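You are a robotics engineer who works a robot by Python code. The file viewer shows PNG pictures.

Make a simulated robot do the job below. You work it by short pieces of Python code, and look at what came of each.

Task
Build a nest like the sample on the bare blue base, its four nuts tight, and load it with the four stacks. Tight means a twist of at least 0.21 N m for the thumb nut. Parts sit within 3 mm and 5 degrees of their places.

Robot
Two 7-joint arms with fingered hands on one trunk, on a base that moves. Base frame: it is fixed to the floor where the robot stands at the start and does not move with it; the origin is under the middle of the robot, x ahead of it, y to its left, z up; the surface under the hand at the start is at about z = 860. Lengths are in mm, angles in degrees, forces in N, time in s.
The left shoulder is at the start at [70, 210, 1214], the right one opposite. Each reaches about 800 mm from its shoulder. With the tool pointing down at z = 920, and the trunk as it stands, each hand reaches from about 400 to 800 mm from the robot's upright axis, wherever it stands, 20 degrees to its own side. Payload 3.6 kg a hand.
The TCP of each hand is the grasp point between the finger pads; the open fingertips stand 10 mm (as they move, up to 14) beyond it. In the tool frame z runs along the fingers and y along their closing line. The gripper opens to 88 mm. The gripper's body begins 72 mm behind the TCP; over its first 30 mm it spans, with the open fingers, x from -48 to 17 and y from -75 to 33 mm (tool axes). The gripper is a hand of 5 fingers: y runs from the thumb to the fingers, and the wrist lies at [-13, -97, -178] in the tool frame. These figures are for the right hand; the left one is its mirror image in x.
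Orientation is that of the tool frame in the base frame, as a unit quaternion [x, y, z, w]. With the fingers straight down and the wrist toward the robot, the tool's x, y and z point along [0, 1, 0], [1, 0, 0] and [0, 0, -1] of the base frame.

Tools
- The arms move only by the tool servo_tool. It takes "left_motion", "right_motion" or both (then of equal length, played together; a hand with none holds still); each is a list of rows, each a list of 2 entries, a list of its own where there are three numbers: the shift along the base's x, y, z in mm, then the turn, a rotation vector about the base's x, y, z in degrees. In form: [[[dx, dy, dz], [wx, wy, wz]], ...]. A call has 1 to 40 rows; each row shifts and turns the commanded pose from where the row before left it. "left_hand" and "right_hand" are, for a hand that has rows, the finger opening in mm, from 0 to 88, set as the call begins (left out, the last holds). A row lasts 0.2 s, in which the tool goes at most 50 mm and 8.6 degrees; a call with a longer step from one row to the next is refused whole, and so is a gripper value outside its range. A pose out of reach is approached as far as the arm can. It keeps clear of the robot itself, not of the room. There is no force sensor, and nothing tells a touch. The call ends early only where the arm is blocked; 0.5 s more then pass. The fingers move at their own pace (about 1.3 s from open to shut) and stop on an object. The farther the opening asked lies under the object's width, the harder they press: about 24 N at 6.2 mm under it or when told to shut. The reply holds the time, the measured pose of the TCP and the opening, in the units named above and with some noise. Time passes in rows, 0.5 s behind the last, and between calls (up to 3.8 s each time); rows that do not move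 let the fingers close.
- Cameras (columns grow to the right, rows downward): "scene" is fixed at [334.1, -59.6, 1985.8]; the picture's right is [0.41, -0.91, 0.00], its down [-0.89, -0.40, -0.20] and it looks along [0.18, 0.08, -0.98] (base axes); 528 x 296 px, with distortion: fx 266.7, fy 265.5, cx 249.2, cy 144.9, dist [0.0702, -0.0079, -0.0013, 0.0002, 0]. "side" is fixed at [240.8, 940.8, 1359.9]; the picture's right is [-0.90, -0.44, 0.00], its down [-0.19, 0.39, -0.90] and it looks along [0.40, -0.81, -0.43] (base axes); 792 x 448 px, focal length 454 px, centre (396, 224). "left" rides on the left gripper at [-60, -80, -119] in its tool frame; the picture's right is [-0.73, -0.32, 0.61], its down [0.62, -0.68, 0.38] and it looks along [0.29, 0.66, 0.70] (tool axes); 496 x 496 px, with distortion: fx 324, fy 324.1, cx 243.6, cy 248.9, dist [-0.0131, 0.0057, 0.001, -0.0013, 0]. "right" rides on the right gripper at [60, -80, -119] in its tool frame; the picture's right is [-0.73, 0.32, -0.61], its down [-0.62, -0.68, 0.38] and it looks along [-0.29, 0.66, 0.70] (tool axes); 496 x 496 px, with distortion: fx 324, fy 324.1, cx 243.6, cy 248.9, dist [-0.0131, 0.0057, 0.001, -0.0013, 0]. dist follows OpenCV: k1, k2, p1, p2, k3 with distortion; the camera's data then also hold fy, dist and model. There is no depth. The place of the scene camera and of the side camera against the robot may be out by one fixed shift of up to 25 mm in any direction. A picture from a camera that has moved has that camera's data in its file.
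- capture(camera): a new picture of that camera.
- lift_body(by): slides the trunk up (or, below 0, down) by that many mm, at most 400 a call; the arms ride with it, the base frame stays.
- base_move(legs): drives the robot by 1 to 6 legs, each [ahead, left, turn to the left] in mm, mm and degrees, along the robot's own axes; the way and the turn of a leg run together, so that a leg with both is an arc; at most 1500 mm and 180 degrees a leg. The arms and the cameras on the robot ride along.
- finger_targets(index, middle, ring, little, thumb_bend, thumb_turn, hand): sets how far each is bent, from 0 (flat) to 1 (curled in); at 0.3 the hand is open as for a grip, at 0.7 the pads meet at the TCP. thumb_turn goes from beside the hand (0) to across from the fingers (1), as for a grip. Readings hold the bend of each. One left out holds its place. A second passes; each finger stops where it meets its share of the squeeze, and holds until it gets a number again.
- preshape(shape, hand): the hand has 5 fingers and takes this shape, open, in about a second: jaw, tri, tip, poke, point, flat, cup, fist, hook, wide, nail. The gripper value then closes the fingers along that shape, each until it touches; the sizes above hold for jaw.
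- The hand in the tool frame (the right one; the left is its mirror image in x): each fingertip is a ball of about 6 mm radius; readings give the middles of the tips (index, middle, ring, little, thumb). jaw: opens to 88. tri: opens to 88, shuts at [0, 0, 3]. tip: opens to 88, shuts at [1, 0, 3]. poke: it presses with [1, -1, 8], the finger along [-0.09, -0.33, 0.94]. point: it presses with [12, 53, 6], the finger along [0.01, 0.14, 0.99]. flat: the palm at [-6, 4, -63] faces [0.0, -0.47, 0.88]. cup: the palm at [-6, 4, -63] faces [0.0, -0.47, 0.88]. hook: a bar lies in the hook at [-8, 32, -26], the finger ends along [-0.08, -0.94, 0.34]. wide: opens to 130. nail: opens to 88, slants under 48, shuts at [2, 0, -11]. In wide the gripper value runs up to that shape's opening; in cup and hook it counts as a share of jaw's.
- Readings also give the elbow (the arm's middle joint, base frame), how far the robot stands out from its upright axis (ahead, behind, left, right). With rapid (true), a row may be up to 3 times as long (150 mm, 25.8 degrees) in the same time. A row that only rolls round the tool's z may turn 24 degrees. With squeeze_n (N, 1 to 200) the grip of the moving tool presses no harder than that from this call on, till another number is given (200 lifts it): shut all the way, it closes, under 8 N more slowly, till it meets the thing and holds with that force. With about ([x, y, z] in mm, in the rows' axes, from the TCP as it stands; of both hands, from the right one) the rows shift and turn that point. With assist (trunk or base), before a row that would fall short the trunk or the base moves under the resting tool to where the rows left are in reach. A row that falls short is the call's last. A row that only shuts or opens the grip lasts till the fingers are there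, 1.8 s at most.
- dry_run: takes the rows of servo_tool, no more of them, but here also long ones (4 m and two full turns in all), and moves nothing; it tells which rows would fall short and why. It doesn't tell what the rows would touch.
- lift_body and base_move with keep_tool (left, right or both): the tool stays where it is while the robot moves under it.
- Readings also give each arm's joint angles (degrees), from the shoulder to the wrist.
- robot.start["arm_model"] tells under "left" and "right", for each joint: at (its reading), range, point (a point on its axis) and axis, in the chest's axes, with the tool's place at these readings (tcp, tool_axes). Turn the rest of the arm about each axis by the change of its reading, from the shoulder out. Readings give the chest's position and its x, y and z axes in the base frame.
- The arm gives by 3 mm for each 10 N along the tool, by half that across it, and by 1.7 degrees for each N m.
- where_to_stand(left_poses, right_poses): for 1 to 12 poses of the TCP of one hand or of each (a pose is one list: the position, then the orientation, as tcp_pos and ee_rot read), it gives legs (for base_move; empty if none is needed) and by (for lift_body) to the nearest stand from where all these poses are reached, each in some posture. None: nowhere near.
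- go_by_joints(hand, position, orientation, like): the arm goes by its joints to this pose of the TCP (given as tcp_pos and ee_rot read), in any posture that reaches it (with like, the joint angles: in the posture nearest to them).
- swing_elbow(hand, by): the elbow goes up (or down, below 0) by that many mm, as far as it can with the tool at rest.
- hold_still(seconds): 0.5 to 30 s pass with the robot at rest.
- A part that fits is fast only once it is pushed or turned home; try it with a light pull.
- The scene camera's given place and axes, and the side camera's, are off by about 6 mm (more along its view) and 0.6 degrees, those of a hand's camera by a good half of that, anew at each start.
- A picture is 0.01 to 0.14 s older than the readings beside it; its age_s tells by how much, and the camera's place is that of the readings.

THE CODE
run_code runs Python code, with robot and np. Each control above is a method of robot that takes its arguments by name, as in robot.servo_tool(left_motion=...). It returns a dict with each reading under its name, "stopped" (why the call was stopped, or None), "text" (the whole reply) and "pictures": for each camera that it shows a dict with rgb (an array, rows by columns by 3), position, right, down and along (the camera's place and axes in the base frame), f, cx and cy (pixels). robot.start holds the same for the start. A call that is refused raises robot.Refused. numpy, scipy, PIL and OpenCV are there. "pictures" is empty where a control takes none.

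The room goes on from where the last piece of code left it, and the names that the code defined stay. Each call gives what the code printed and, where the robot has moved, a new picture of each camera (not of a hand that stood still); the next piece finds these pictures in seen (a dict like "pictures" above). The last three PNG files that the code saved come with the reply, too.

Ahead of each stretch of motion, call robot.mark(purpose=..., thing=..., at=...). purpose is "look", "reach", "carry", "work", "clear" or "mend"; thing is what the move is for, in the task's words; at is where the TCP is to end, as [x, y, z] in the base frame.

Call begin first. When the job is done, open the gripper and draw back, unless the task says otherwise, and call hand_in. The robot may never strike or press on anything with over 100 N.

Request:
begin()

```text
The code runs in /workdir/runs/start0.
time: 0.0
left_tcp_pos: [498.8, 177.7, 1154.1]
left_ee_rot: [0.707, 0.707, -0.001, 0.0]
left_finger_gap: 87.6
left_shape: jaw
left_bend: [0.3, 0.3, 0.3, 0.3, 0.3, 0.97]
left_fingertips: [[-4.9, 48.6, 1.5], [8.7, 50.6, 3.4], [22.8, 50.3, 0.5], [36.0, 48.2, -16.4], [-0.6, -49.8, 0.8]]
left_joint angles: [113.0, 54.4, -93.9, 119.8, 75.1, -80.9, 67.0]
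left_elbow: [256.6, 442.9, 1291.4]
right_tcp_pos: [435.3, -322.1, 1254.1]
right_ee_rot: [0.707, 0.707, 0.0, -0.001]
right_finger_gap: 87.6
right_shape: jaw
right_bend: [0.3, 0.3, 0.3, 0.3, 0.3, 0.97]
right_fingertips: [[5.1, 48.9, 2.6], [-8.9, 49.6, 2.9], [-23.3, 50.1, 0.3], [-36.6, 48.3, -16.1], [-0.4, -49.7, 1.2]]
right_joint angles: [6.4, 121.9, 18.1, 116.1, 109.1, -64.4, 35.2]
right_elbow: [78.3, -467.7, 1385.6]
trunk travel left (down, up): [-750.0, 190.0]
robot x, y, heading: [2.7, 0.4, -0.4]
stands out: [563.0, 267.0, 506.0, 545.0]
chest position: [3.1, -1.2, 1214.2]
chest axes: [[1.0, 0.0, -0.0021], [0.0, 1.0, 0.0003], [0.0021, -0.0003, 1.0]]
at 0 s; pictures: scene, right, left, side
```

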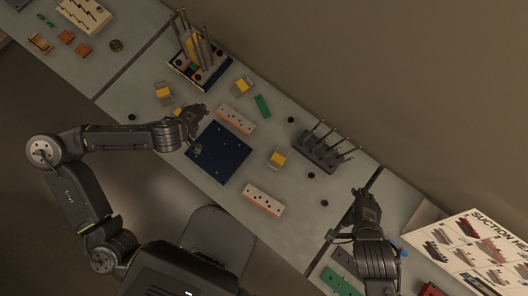

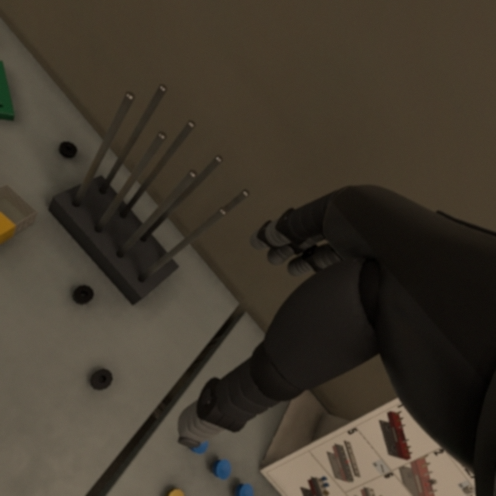

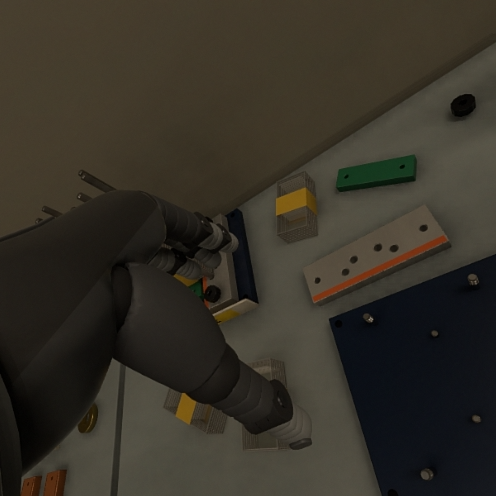

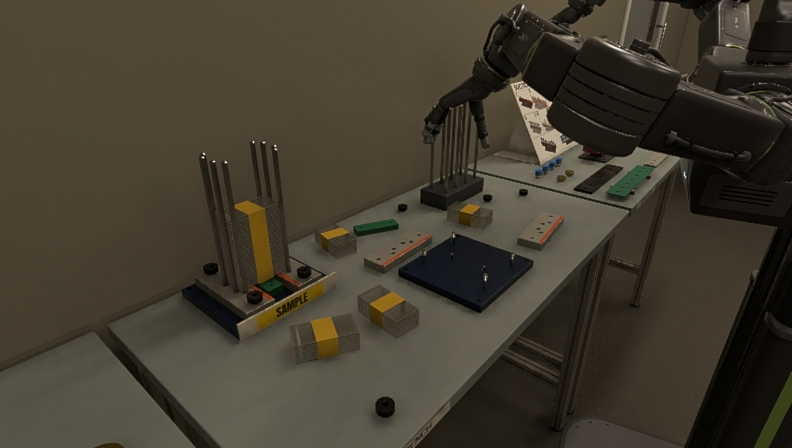

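```python
import numpy as np, cv2, os
from PIL import Image
print(robot.start.keys())
P=robot.start['pictures']
for k,v in P.items():
    print(k,{a:(b if a!='rgb' else b.shape) for a,b in v.items()})
print(robot.start['arm_model'])
def crop(img,box,s,name,gain=1.0,gamma=1.0):
    x0,y0,x1,y1=box
    a=img[y0:y1,x0:x1].astype(np.float32)/255
    a=np.clip(a*gain,0,1)**gamma
    a=cv2.resize(a,None,fx=s,fy=s,interpolation=cv2.INTER_CUBIC)
    Image.fromarray((np.clip(a,0,1)*255).astype(np.uint8)).save(name)
crop(P['side']['rgb'],(160,120,400,400),4,'a.png',1.5,0.8)
crop(P['side']['rgb'],(340,90,600,330),4,'b.png',1.5,0.8)
crop(P['scene']['rgb'],(110,0,390,240),4,'c.png',1.5,0.8)
```

```text
dict_keys(['stopped', 'text', 'time', 'left_tcp_pos', 'left_ee_rot', 'left_finger_gap', 'left_shape', 'left_bend', 'left_fingertips', 'left_joint angles', 'left_elbow', 'right_tcp_pos', 'right_ee_rot', 'right_finger_gap', 'right_shape', 'right_bend', 'right_fingertips', 'right_joint angles', 'right_elbow', 'trunk travel left (down, up)', 'robot x, y, heading', 'stands out', 'chest position', 'chest axes', 'pictures', 'arm_model'])
scene {'position': array([ 334.1,  -59.6, 1985.8]), 'right': array([ 0.4091, -0.9125,  0.    ]), 'down': array([-0.8938, -0.4007, -0.2015]), 'along': array([ 0.1839,  0.0824, -0.9795]), 'f': 266.7, 'cx': 249.2, 'cy': 144.9, 'fy': 265.5, 'dist': array([ 0.0702, -0.0079, -0.0013,  0.0002,  0.    ]), 'model': 'radial', 'age_s': 0.039, 'rgb': (296, 528, 3)}
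right {'position': array([ 355.3, -261.5, 1374.7]), 'right': array([ 0.3245, -0.7272,  0.6049]), 'down': array([-0.6822, -0.6229, -0.3828]), 'along': array([ 0.6552, -0.2884, -0.6983]), 'f': 324.0, 'cx': 243.6, 'cy': 248.9, 'fy': 324.1, 'dist': array([-0.0131,  0.0057,  0.001 , -0.0013,  0.    ]), 'model': 'radial', 'age_s': 0.028, 'rgb': (496, 496, 3)}
left {'position': array([ 418.4,  116.3, 1272.7]), 'right': array([-0.3218, -0.7278, -0.6056]), 'down': array([-0.6824,  0.6217, -0.3845]), 'along': array([ 0.6563,  0.2895, -0.6967]), 'f': 324.0, 'cx': 243.6, 'cy': 248.9, 'fy': 324.1, 'dist': array([-0.0131,  0.0057,  0.001 , -0.0013,  0.    ]), 'model': 'radial', 'age_s': 0.043, 'rgb': (496, 496, 3)}
side {'position': array([ 240.8,  940.8, 1359.9]), 'right': array([-0.8976, -0.4408,  0.    ]), 'down': array([-0.191 ,  0.3891, -0.9012]), 'along': array([ 0.3972, -0.8089, -0.4334]), 'f': 453.9, 'cx': 396.0, 'cy': 224.0, 'age_s': 0.046, 'rgb': (448, 792, 3)}
{'left': {'at': [113.0, 54.37, -93.93, 119.8, 75.1, -80.89, 66.98], 'range': [[-66.0, 170.0], [-23.0, 147.0], [-147.0, 147.0], [2.0, 144.0], [-164.0, 164.0], [-81.0, 81.0], [-172.0, 172.0]], 'point': [[67.5, 142.8, 0.2], [67.5, 210.7, 0.2], [116.8, 285.5, 21.2], [254.3, 443.2, 77.7], [316.7, 370.7, 97.3], [396.8, 190.8, 118.7], [430.1, 190.8, 74.9]], 'axis': [[0.0, -1.0, 0.0003], [-0.3927, 0.0003, 0.9197], [-0.5357, -0.8129, -0.2285], [0.3405, 0.0396, -0.9394], [-0.4044, 0.9082, -0.1082], [-0.7328, -0.3925, -0.5558], [-0.6044, 0.0002, 0.7967]], 'slides': [False, False, False, False, False, False, False], 'tcp': [494.3, 178.1, -58.8], 'tool_axes': [[-0.0012, 1.0, -0.0011], [1.0, 0.0012, 0.0032], [0.0032, -0.0011, -1.0]]}, 'right': {'at': [6.44, 121.87, 18.05, 116.13, 109.12, -64.44, 35.22], 'range': [[-66.0, 170.0], [-23.0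, 147.0], [-147.0, 147.0], [2.0, 144.0], [-164.0, 164.0], [-81.0, 81.0], [-172.0, 172.0]], 'point': [[67.5, -141.9, 0.3], [67.5, -209.9, 0.4], [62.0, -288.0, 48.6], [75.6, -465.6, 172.1], [164.7, -437.1, 200.0], [332.6, -334.0, 220.0], [365.8, -333.9, 176.1]], 'axis': [[0.0, -1.0, 0.0003], [-0.9934, 0.0, -0.1143], [-0.0603, -0.8491, 0.5248], [-0.4001, 0.5022, 0.7666], [0.8476, 0.521, 0.1011], [0.4605, -0.8166, 0.348], [0.6037, 0.0007, -0.7972]], 'slides': [False, False, False, False, False, False, False], 'tcp': [429.9, -321.2, 42.4], 'tool_axes': [[-0.0008, 1.0, 0.0002], [1.0, 0.0008, 0.0024], [0.0024, 0.0002, -1.0]]}}
at 0 s; pictures: a.png, b.png, c.png
```

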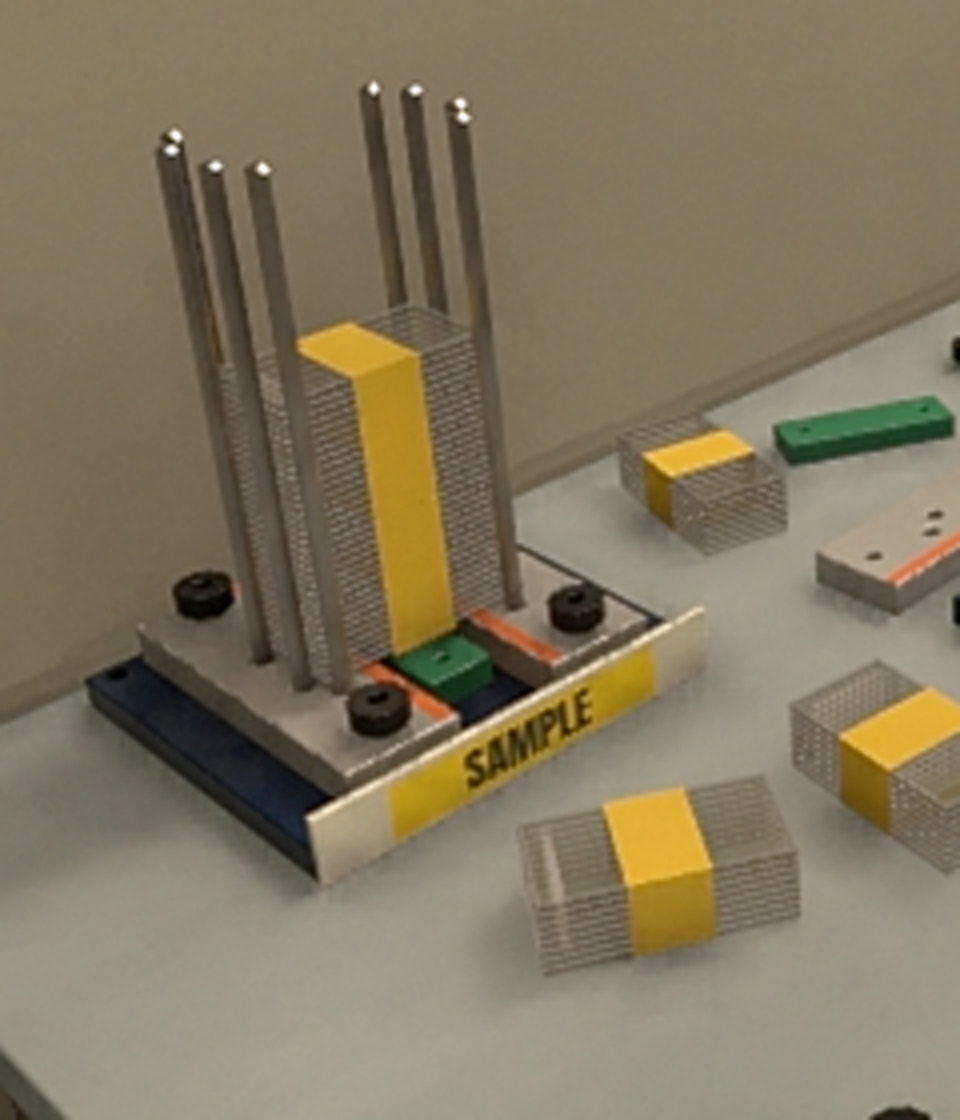

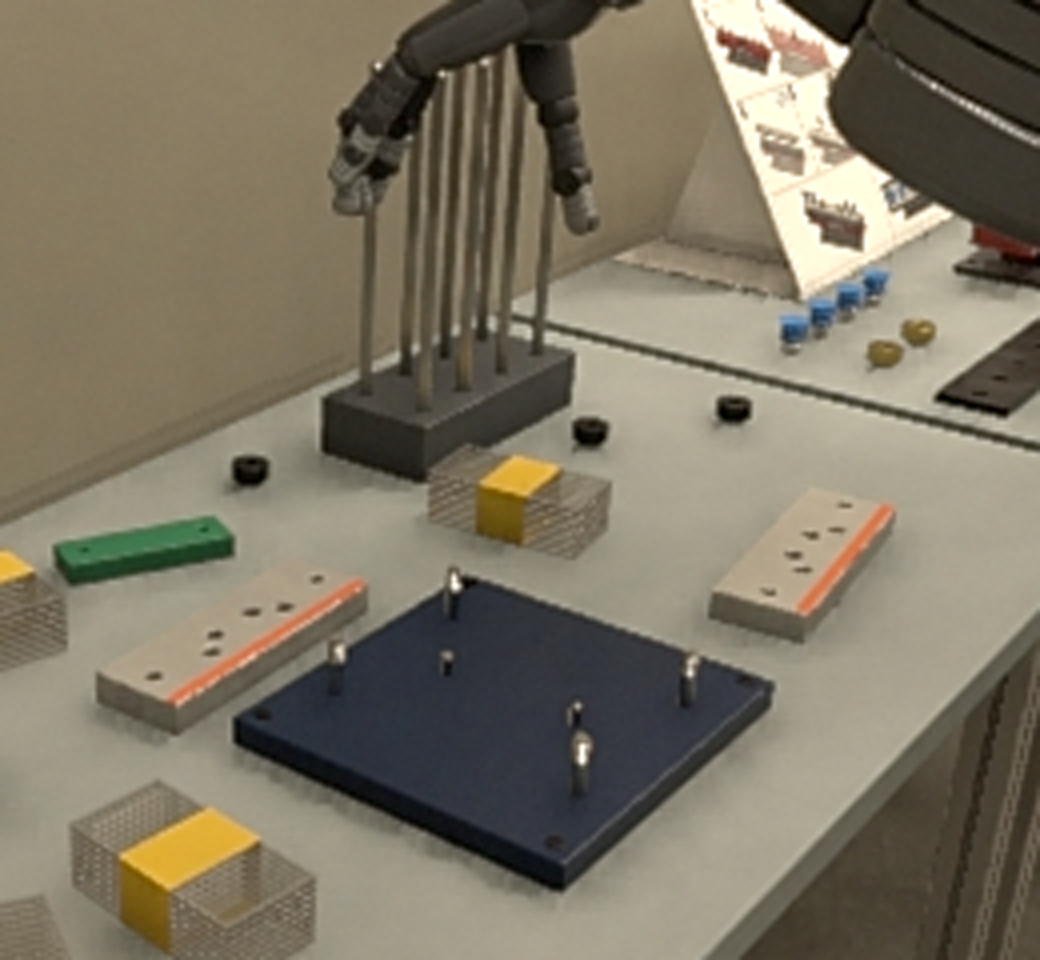

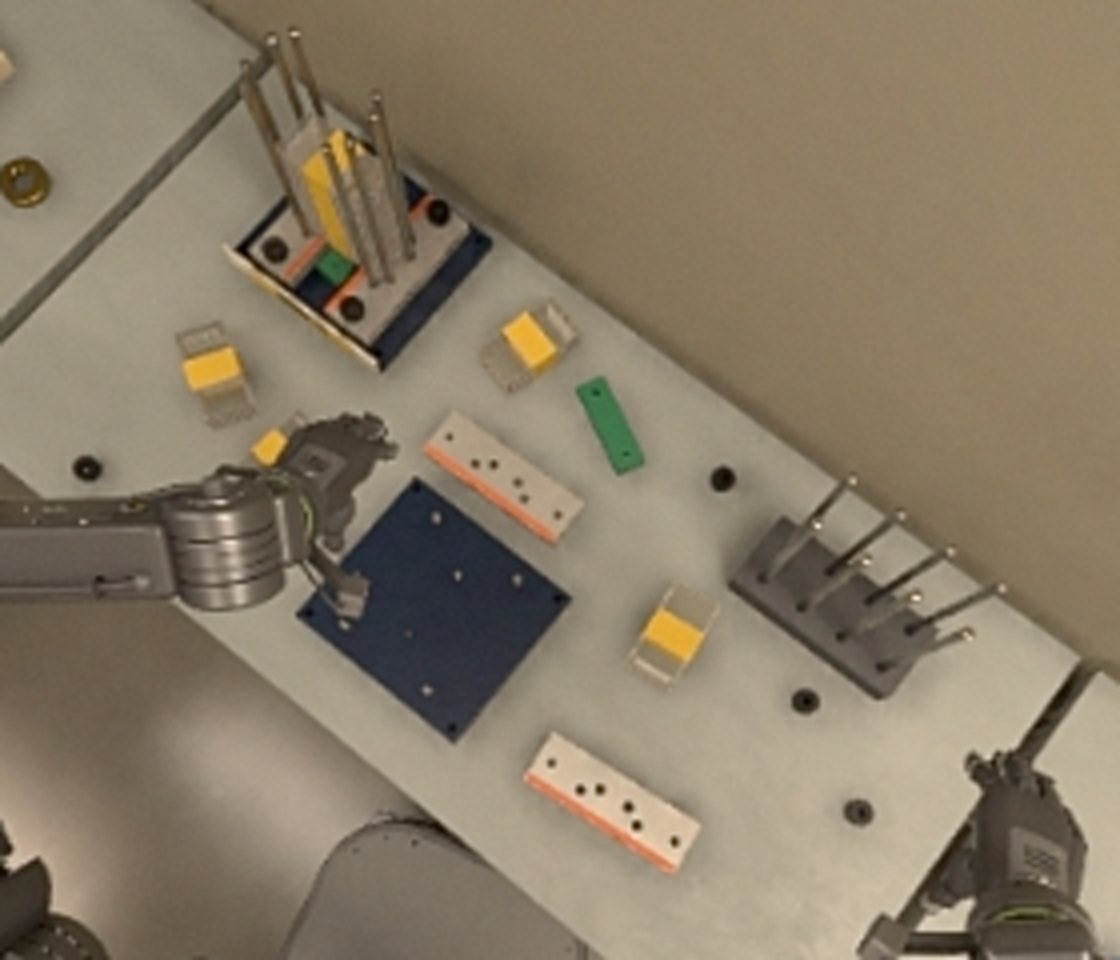

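```python
lib = r'''
import numpy as np, cv2
from PIL import Image, ImageDraw
from scipy.spatial.transform import Rotation as Rot
from scipy.optimize import least_squares
def camR(c): return np.array([c['right'],c['down'],c['along']],float)
def proj(c,X):
    X=np.asarray(X,float); sh=X.shape[:-1]
    Y=(X.reshape(-1,3)-c['position'])@camR(c).T
    x=Y[:,0]/Y[:,2]; y=Y[:,1]/Y[:,2]
    d=c.get('dist',None)
    if d is not None:
        k1,k2,p1,p2,k3=d; r2=x*x+y*y
        rad=1+k1*r2+k2*r2**2+k3*r2**3
        x,y=x*rad+2*p1*x*y+p2*(r2+2*x*x), y*rad+p1*(r2+2*y*y)+2*p2*x*y
    return np.stack([c['f']*x+c['cx'],c.get('fy',c['f'])*y+c['cy']],-1).reshape(sh+(2,))
def ray(c,uv):
    u,v=uv
    xd=(u-c['cx'])/c['f']; yd=(v-c['cy'])/c.get('fy',c['f'])
    x,y=xd,yd
    d=c.get('dist',None)
    if d is not None:
        k1,k2,p1,p2,k3=d
        for i in range(20):
            r2=x*x+y*y; rad=1+k1*r2+k2*r2**2+k3*r2**3
            x,y=(xd-(2*p1*x*y+p2*(r2+2*x*x)))/rad,(yd-(p1*(r2+2*y*y)+2*p2*x*y))/rad
    r=camR(c).T@np.array([x,y,1.]); return r/np.linalg.norm(r)
def onz(c,uv,z):
    r=ray(c,uv); p=np.array(c['position'],float); return p+r*(z-p[2])/r[2]
def tri(obs):
    A=np.zeros((3,3)); b=np.zeros(3)
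    for c,uv in obs:
        r=ray(c,uv); M=np.eye(3)-np.outer(r,r); A+=M; b+=M@c['position']
    X=np.linalg.solve(A,b)
    return X,[float(np.linalg.norm(proj(c,X)-uv)) for c,uv in obs]
def tone(a,gain=1.5,gamma=0.8):
    return (np.clip(np.clip(a.astype(np.float32)/255*gain,0,1)**gamma,0,1)*255).astype(np.uint8)
def crop(img,box,s,name,gain=1.5,gamma=0.8,grid=10,pts=None):
    if isinstance(img,dict): img=img['rgb']
    x0,y0,x1,y1=[int(t) for t in box]
    x0=max(x0,0);y0=max(y0,0);x1=min(x1,img.shape[1]);y1=min(y1,img.shape[0])
    a=cv2.resize(img[y0:y1,x0:x1].astype(np.float32),None,fx=s,fy=s,interpolation=cv2.INTER_CUBIC)
    im=Image.fromarray(tone(np.clip(a,0,255),gain,gamma)); d=ImageDraw.Draw(im)
    if grid:
        for x in range((x0+grid-1)//grid*grid,x1,grid):
            X=(x-x0+.5)*s-.5; d.line([(X,0),(X,6)],fill=(255,255,0)); d.text((X+2,6),str(x),fill=(255,255,0))
        for y in range((y0+grid-1)//grid*grid,y1,grid):
            Y=(y-y0+.5)*s-.5; d.line([(0,Y),(6,Y)],fill=(255,255,0)); d.text((8,Y-5),str(y),fill=(255,255,0))
    if pts is not None:
        for p in pts:
            X=(p[0]-x0+.5)*s-.5;Y=(p[1]-y0+.5)*s-.5
            d.line([(X-5,Y),(X+5,Y)],fill=(255,0,255)); d.line([(X,Y-5),(X,Y+5)],fill=(255,0,255))
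    if name: im.save(name)
    return im
def ortho(c,z,xr,yr,s,name=None,gain=1.5,gamma=0.8,grid=20,pts=None):
    # picture: up = +x, left = +y
    xs=np.arange(xr[1],xr[0],-1/s); ys=np.arange(yr[1],yr[0],-1/s)
    X,Y=np.meshgrid(xs,ys,indexing='ij')
    uv=proj(c,np.stack([X,Y,np.full_like(X,z)],-1)).astype(np.float32)
    a=cv2.remap(c['rgb'].astype(np.float32),uv[...,0],uv[...,1],cv2.INTER_CUBIC)
    if name is None: return a
    im=Image.fromarray(tone(np.clip(a,0,255),gain,gamma)); d=ImageDraw.Draw(im)
    if grid:
        for x in np.arange(np.ceil(xr[0]/grid)*grid,xr[1],grid):
            r=(xr[1]-x)*s; d.line([(0,r),(8,r)],fill=(255,255,0)); d.text((10,r-5),'%d'%x,fill=(255,255,0))
            for y in np.arange(np.ceil(yr[0]/grid)*grid,yr[1],grid):
                q=(yr[1]-y)*s; d.point((q,r),fill=(0,255,255))
        for y in np.arange(np.ceil(yr[0]/grid)*grid,yr[1],grid):
            q=(yr[1]-y)*s; d.line([(q,0),(q,8)],fill=(255,255,0)); d.text((q-8,10),'%d'%y,fill=(255,255,0))
    if pts is not None:
        for p in pts:
            q=(yr[1]-p[1])*s; r=(xr[1]-p[0])*s
            d.line([(q-5,r),(q+5,r)],fill=(255,0,255)); d.line([(q,r-5),(q,r+5)],fill=(255,0,255))
    if name!='-': im.save(name)
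    return im
'''
open('lib.py','w').write(lib); exec(lib)
def avg(cam,n=6):
    L=[robot.capture(camera=cam) for i in range(n)]
    cs=[l['pictures'][cam] for l in L]
    c=dict(cs[-1]); c['rgb']=np.mean([k['rgb'].astype(np.float32) for k in cs],0)
    for key in ['position','right','down','along']:
        c[key]=np.mean([k[key] for k in cs],0)
    c['rd']=L[-1]
    return c
S0={k:avg(k) for k in ['scene','side','left','right']}
print(S0['left']['rd']['text'])
ortho(S0['scene'],860,(330,850),(-420,520),1.5,'a.png',grid=50)
ortho(S0['side'],860,(330,850),(-420,520),1.5,'b.png',grid=50)
ortho(S0['left'],860,(330,850),(-420,520),1.5,'c.png',grid=50,gain=2)
```

```text
taken
at 0 s; pictures: a.png, b.png, c.png
```

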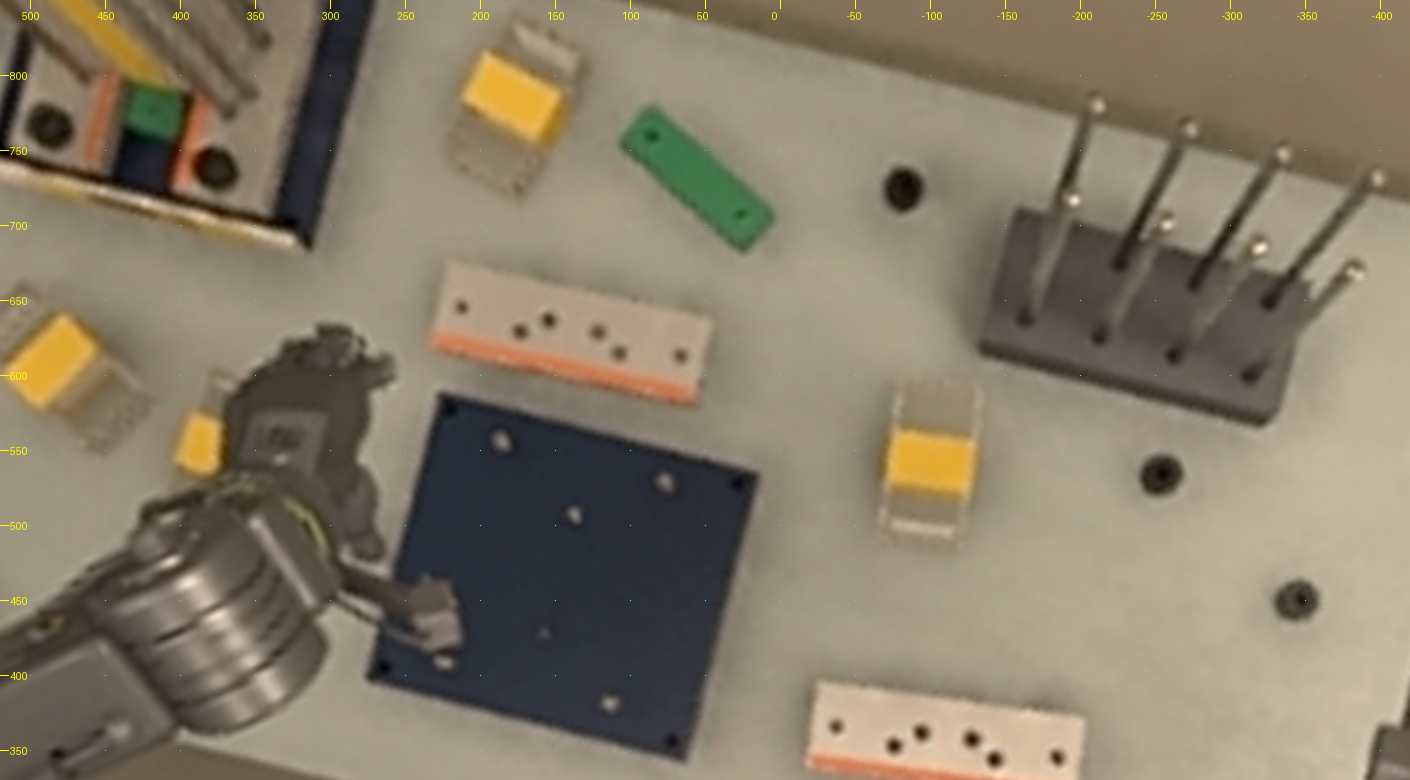

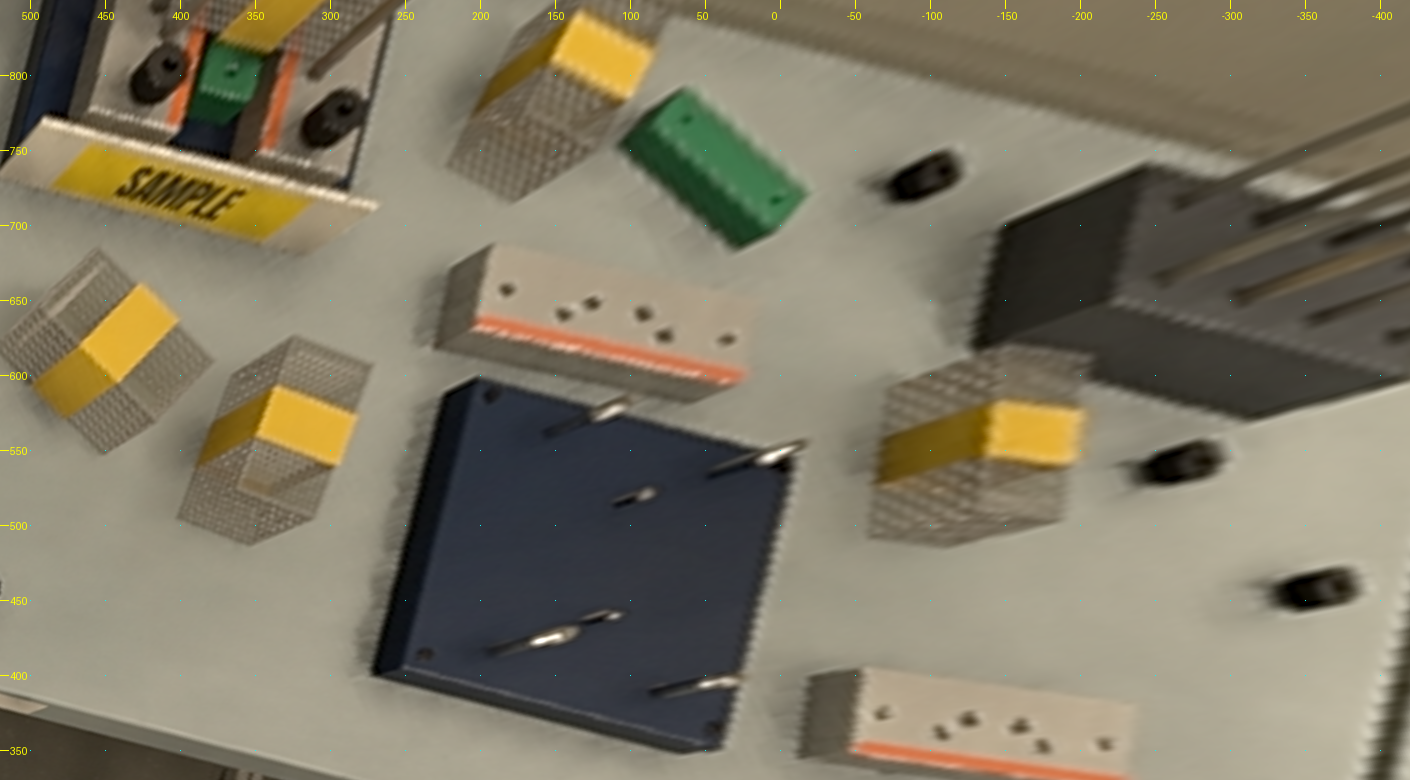

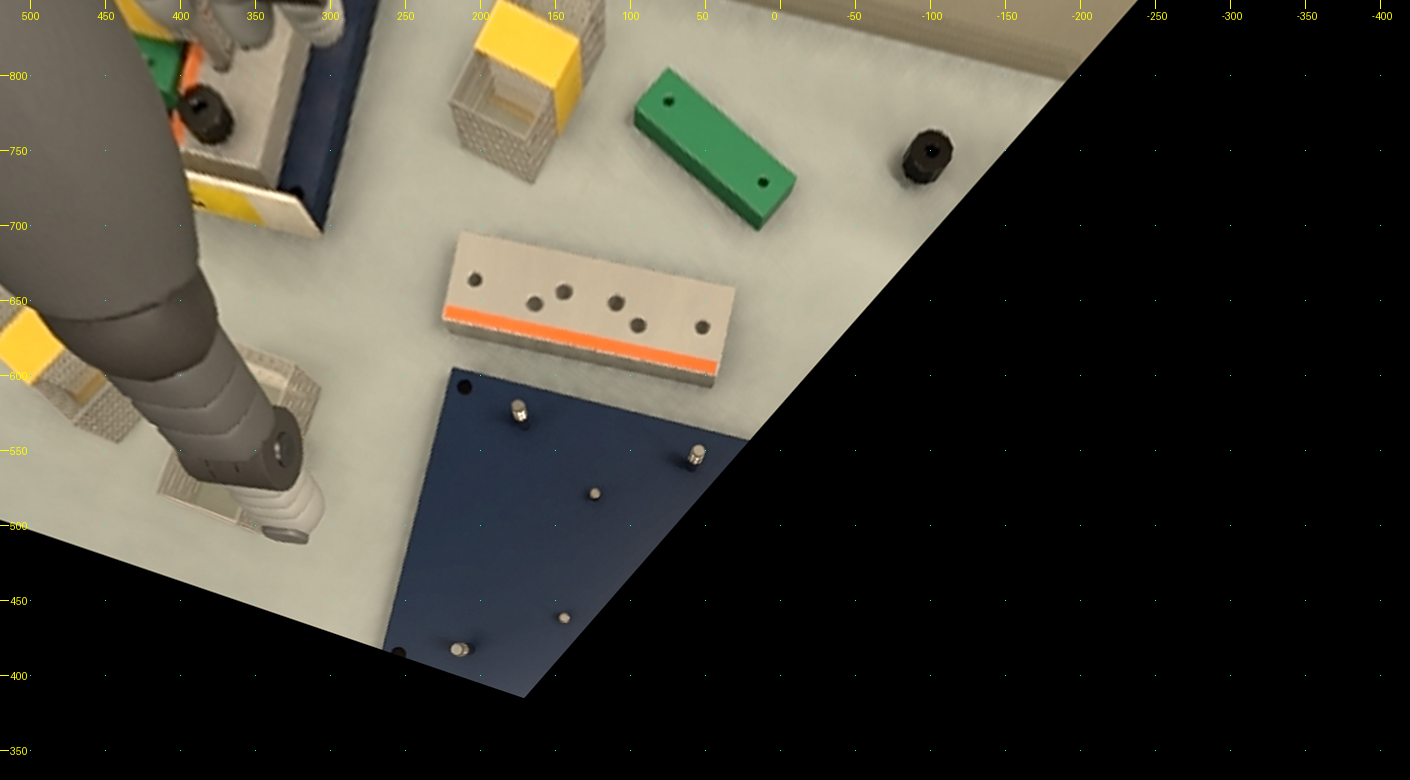

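```python
ortho(S0['scene'],860,(150,1000),(-600,750),1.0,'a.png',grid=50)
crop(S0['left'],(230,120,496,496),3,'b.png',gain=2.2,grid=20)
crop(S0['right'],(0,60,270,420),3,'c.png',gain=2.2,grid=20)
print(S0['left']['rd'].keys())
```

```text
dict_keys(['stopped', 'text', 'taken', 'pictures'])
at 0 s; pictures: a.png, b.png, c.png
```

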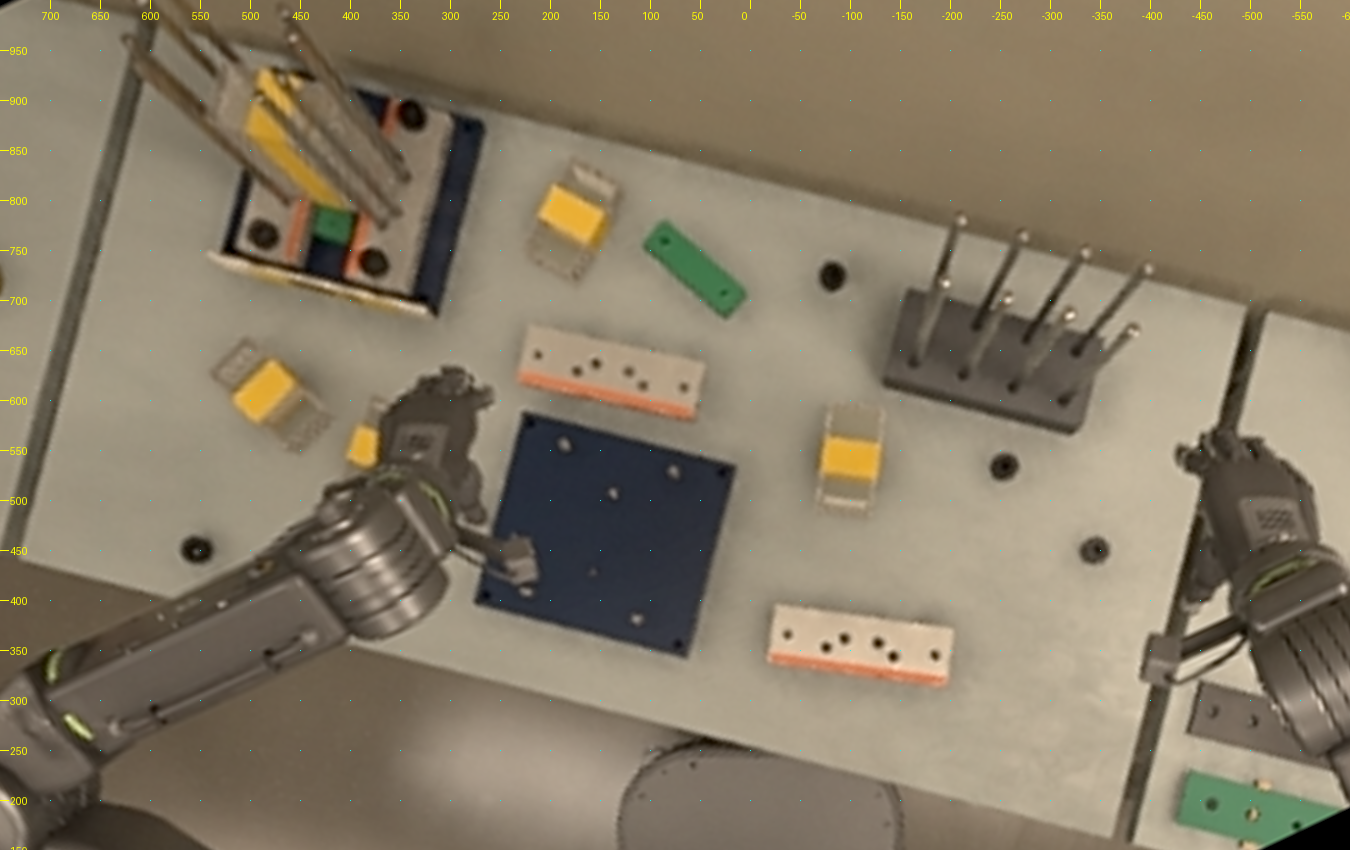

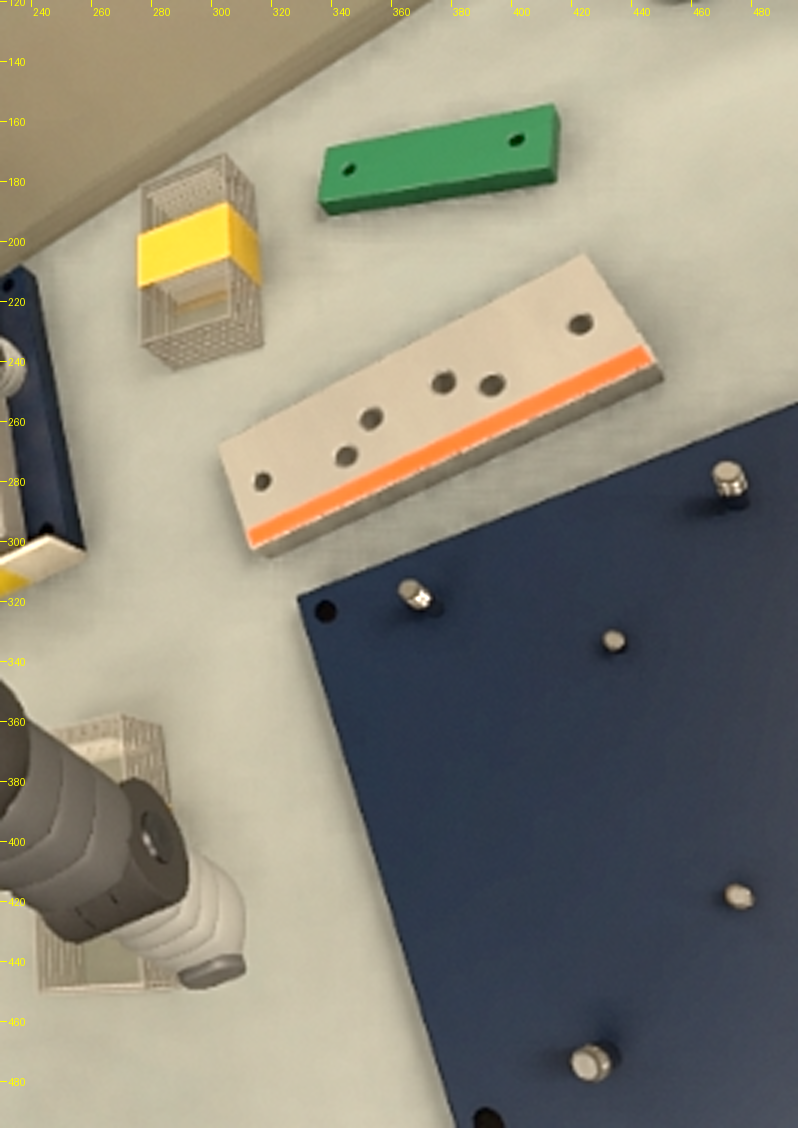

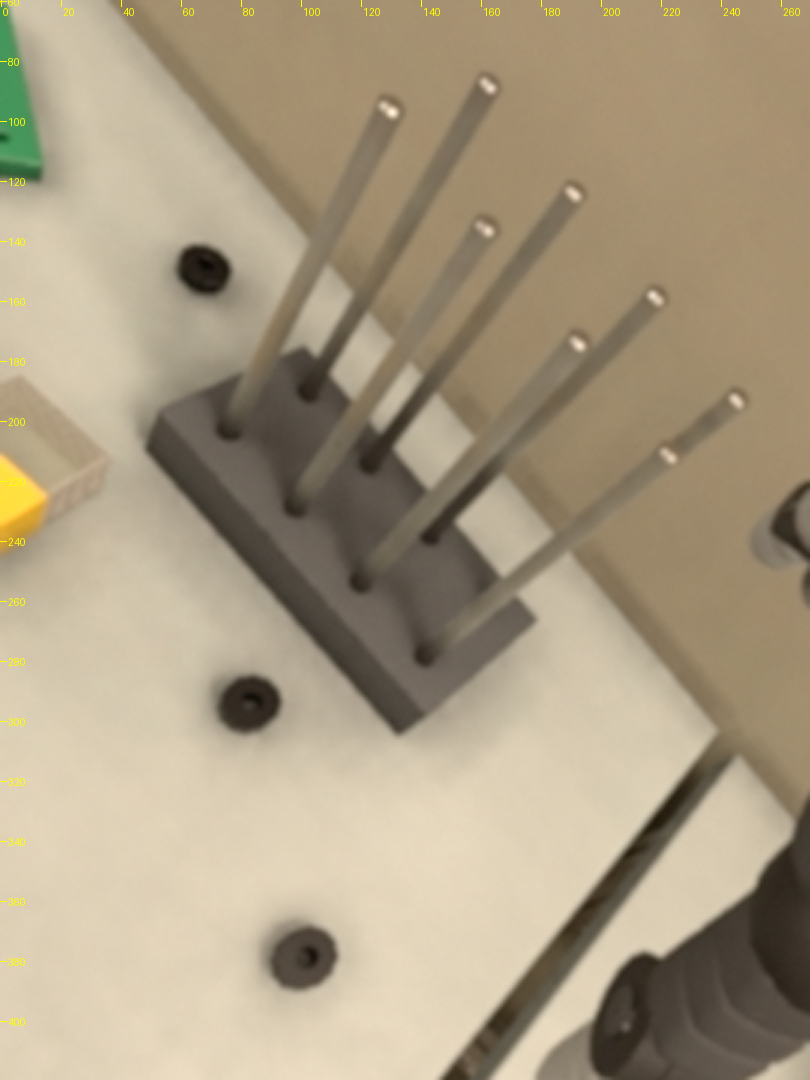

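```python
crop(S0['side'],(175,230,345,350),7,'a.png',gain=2.0)
crop(S0['side'],(385,215,545,320),8,'b.png',gain=2.0)
crop(S0['scene'],(155,0,245,105),10,'c.png',gain=1.7)
```

```text
at 0 s; pictures: a.png, b.png, c.png
```

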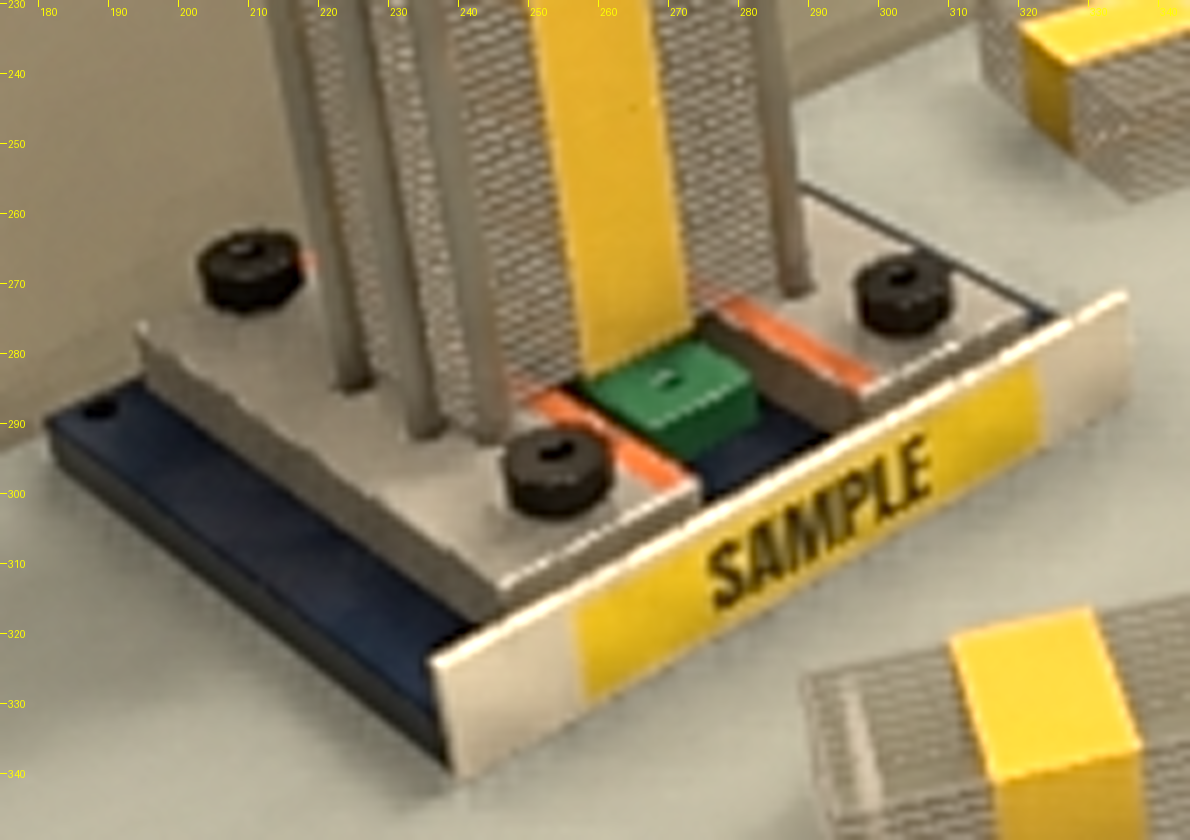

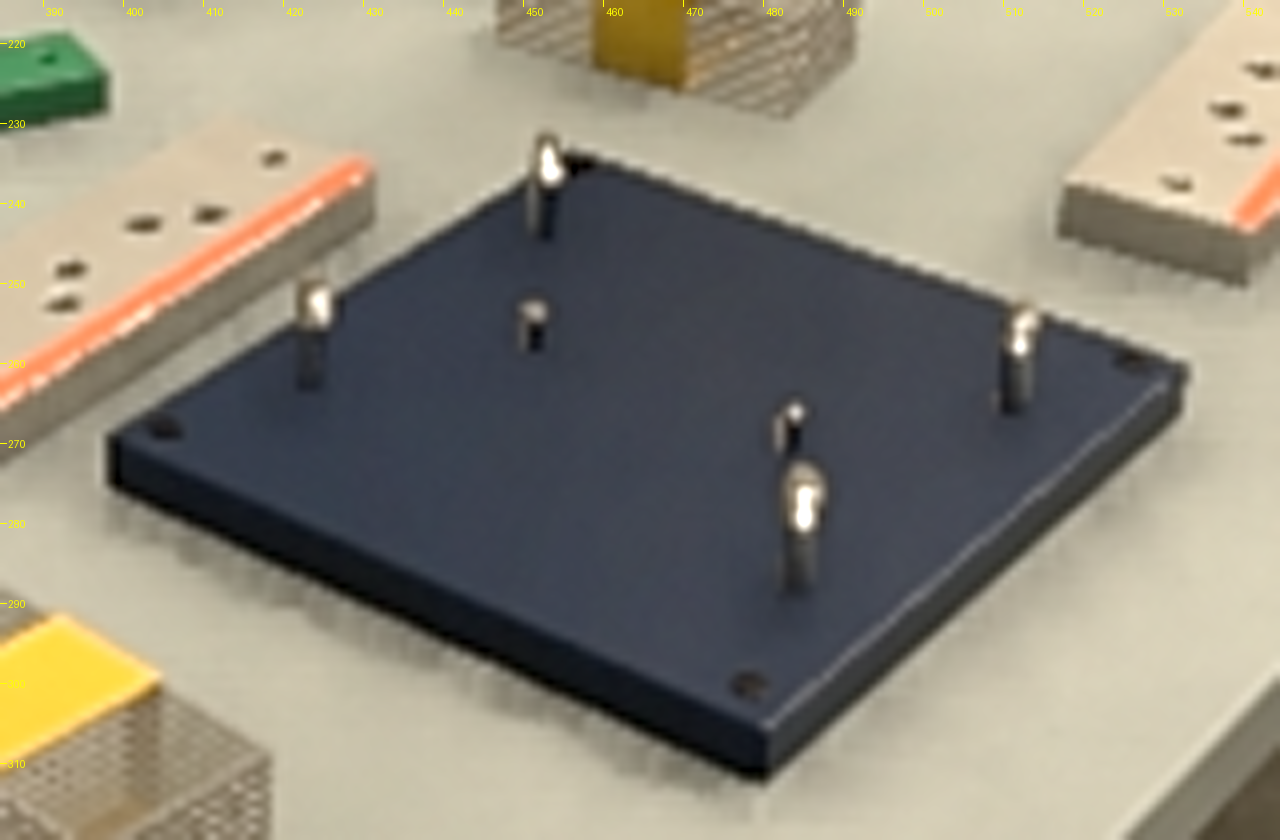

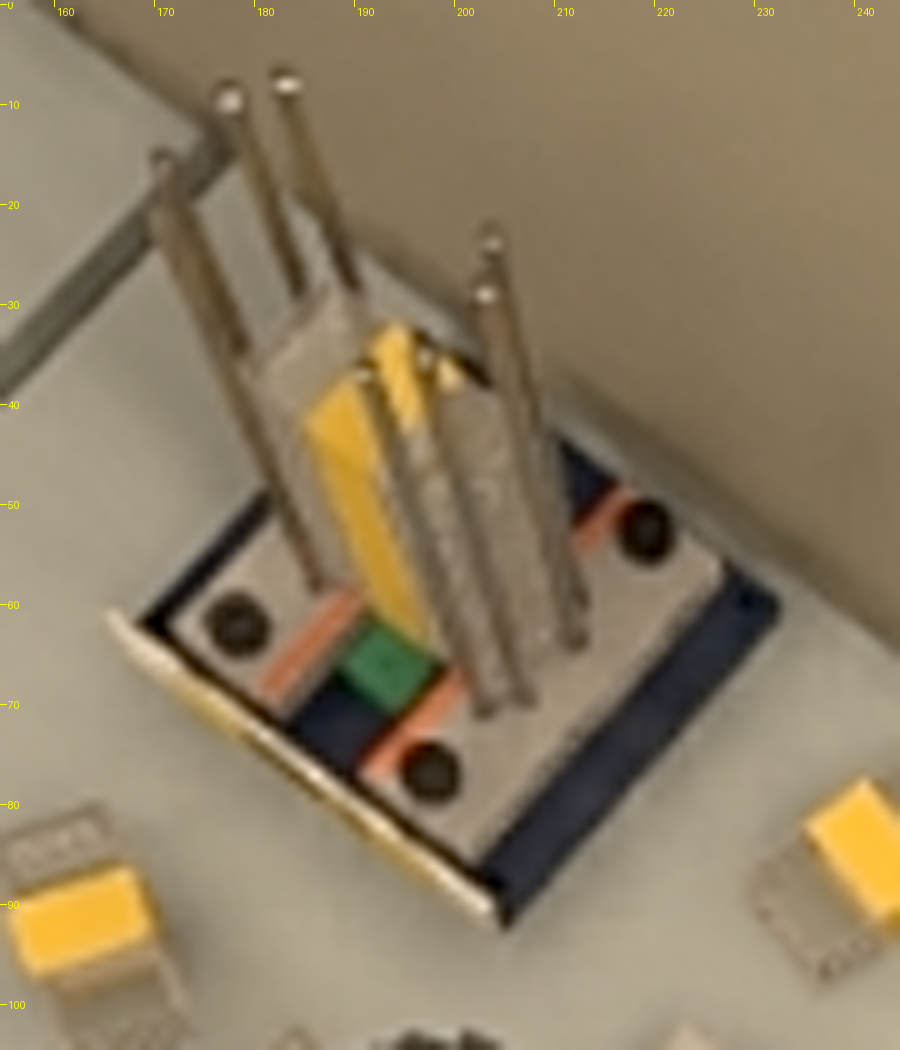

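```python
crop(S0['side'],(280,275,430,375),8,'a.png',gain=2.0)
crop(S0['side'],(305,190,445,280),8,'b.png',gain=2.0)
crop(S0['side'],(410,95,575,255),7,'c.png',gain=2.0)
```

```text
at 0 s; pictures: a.png, b.png, c.png
```

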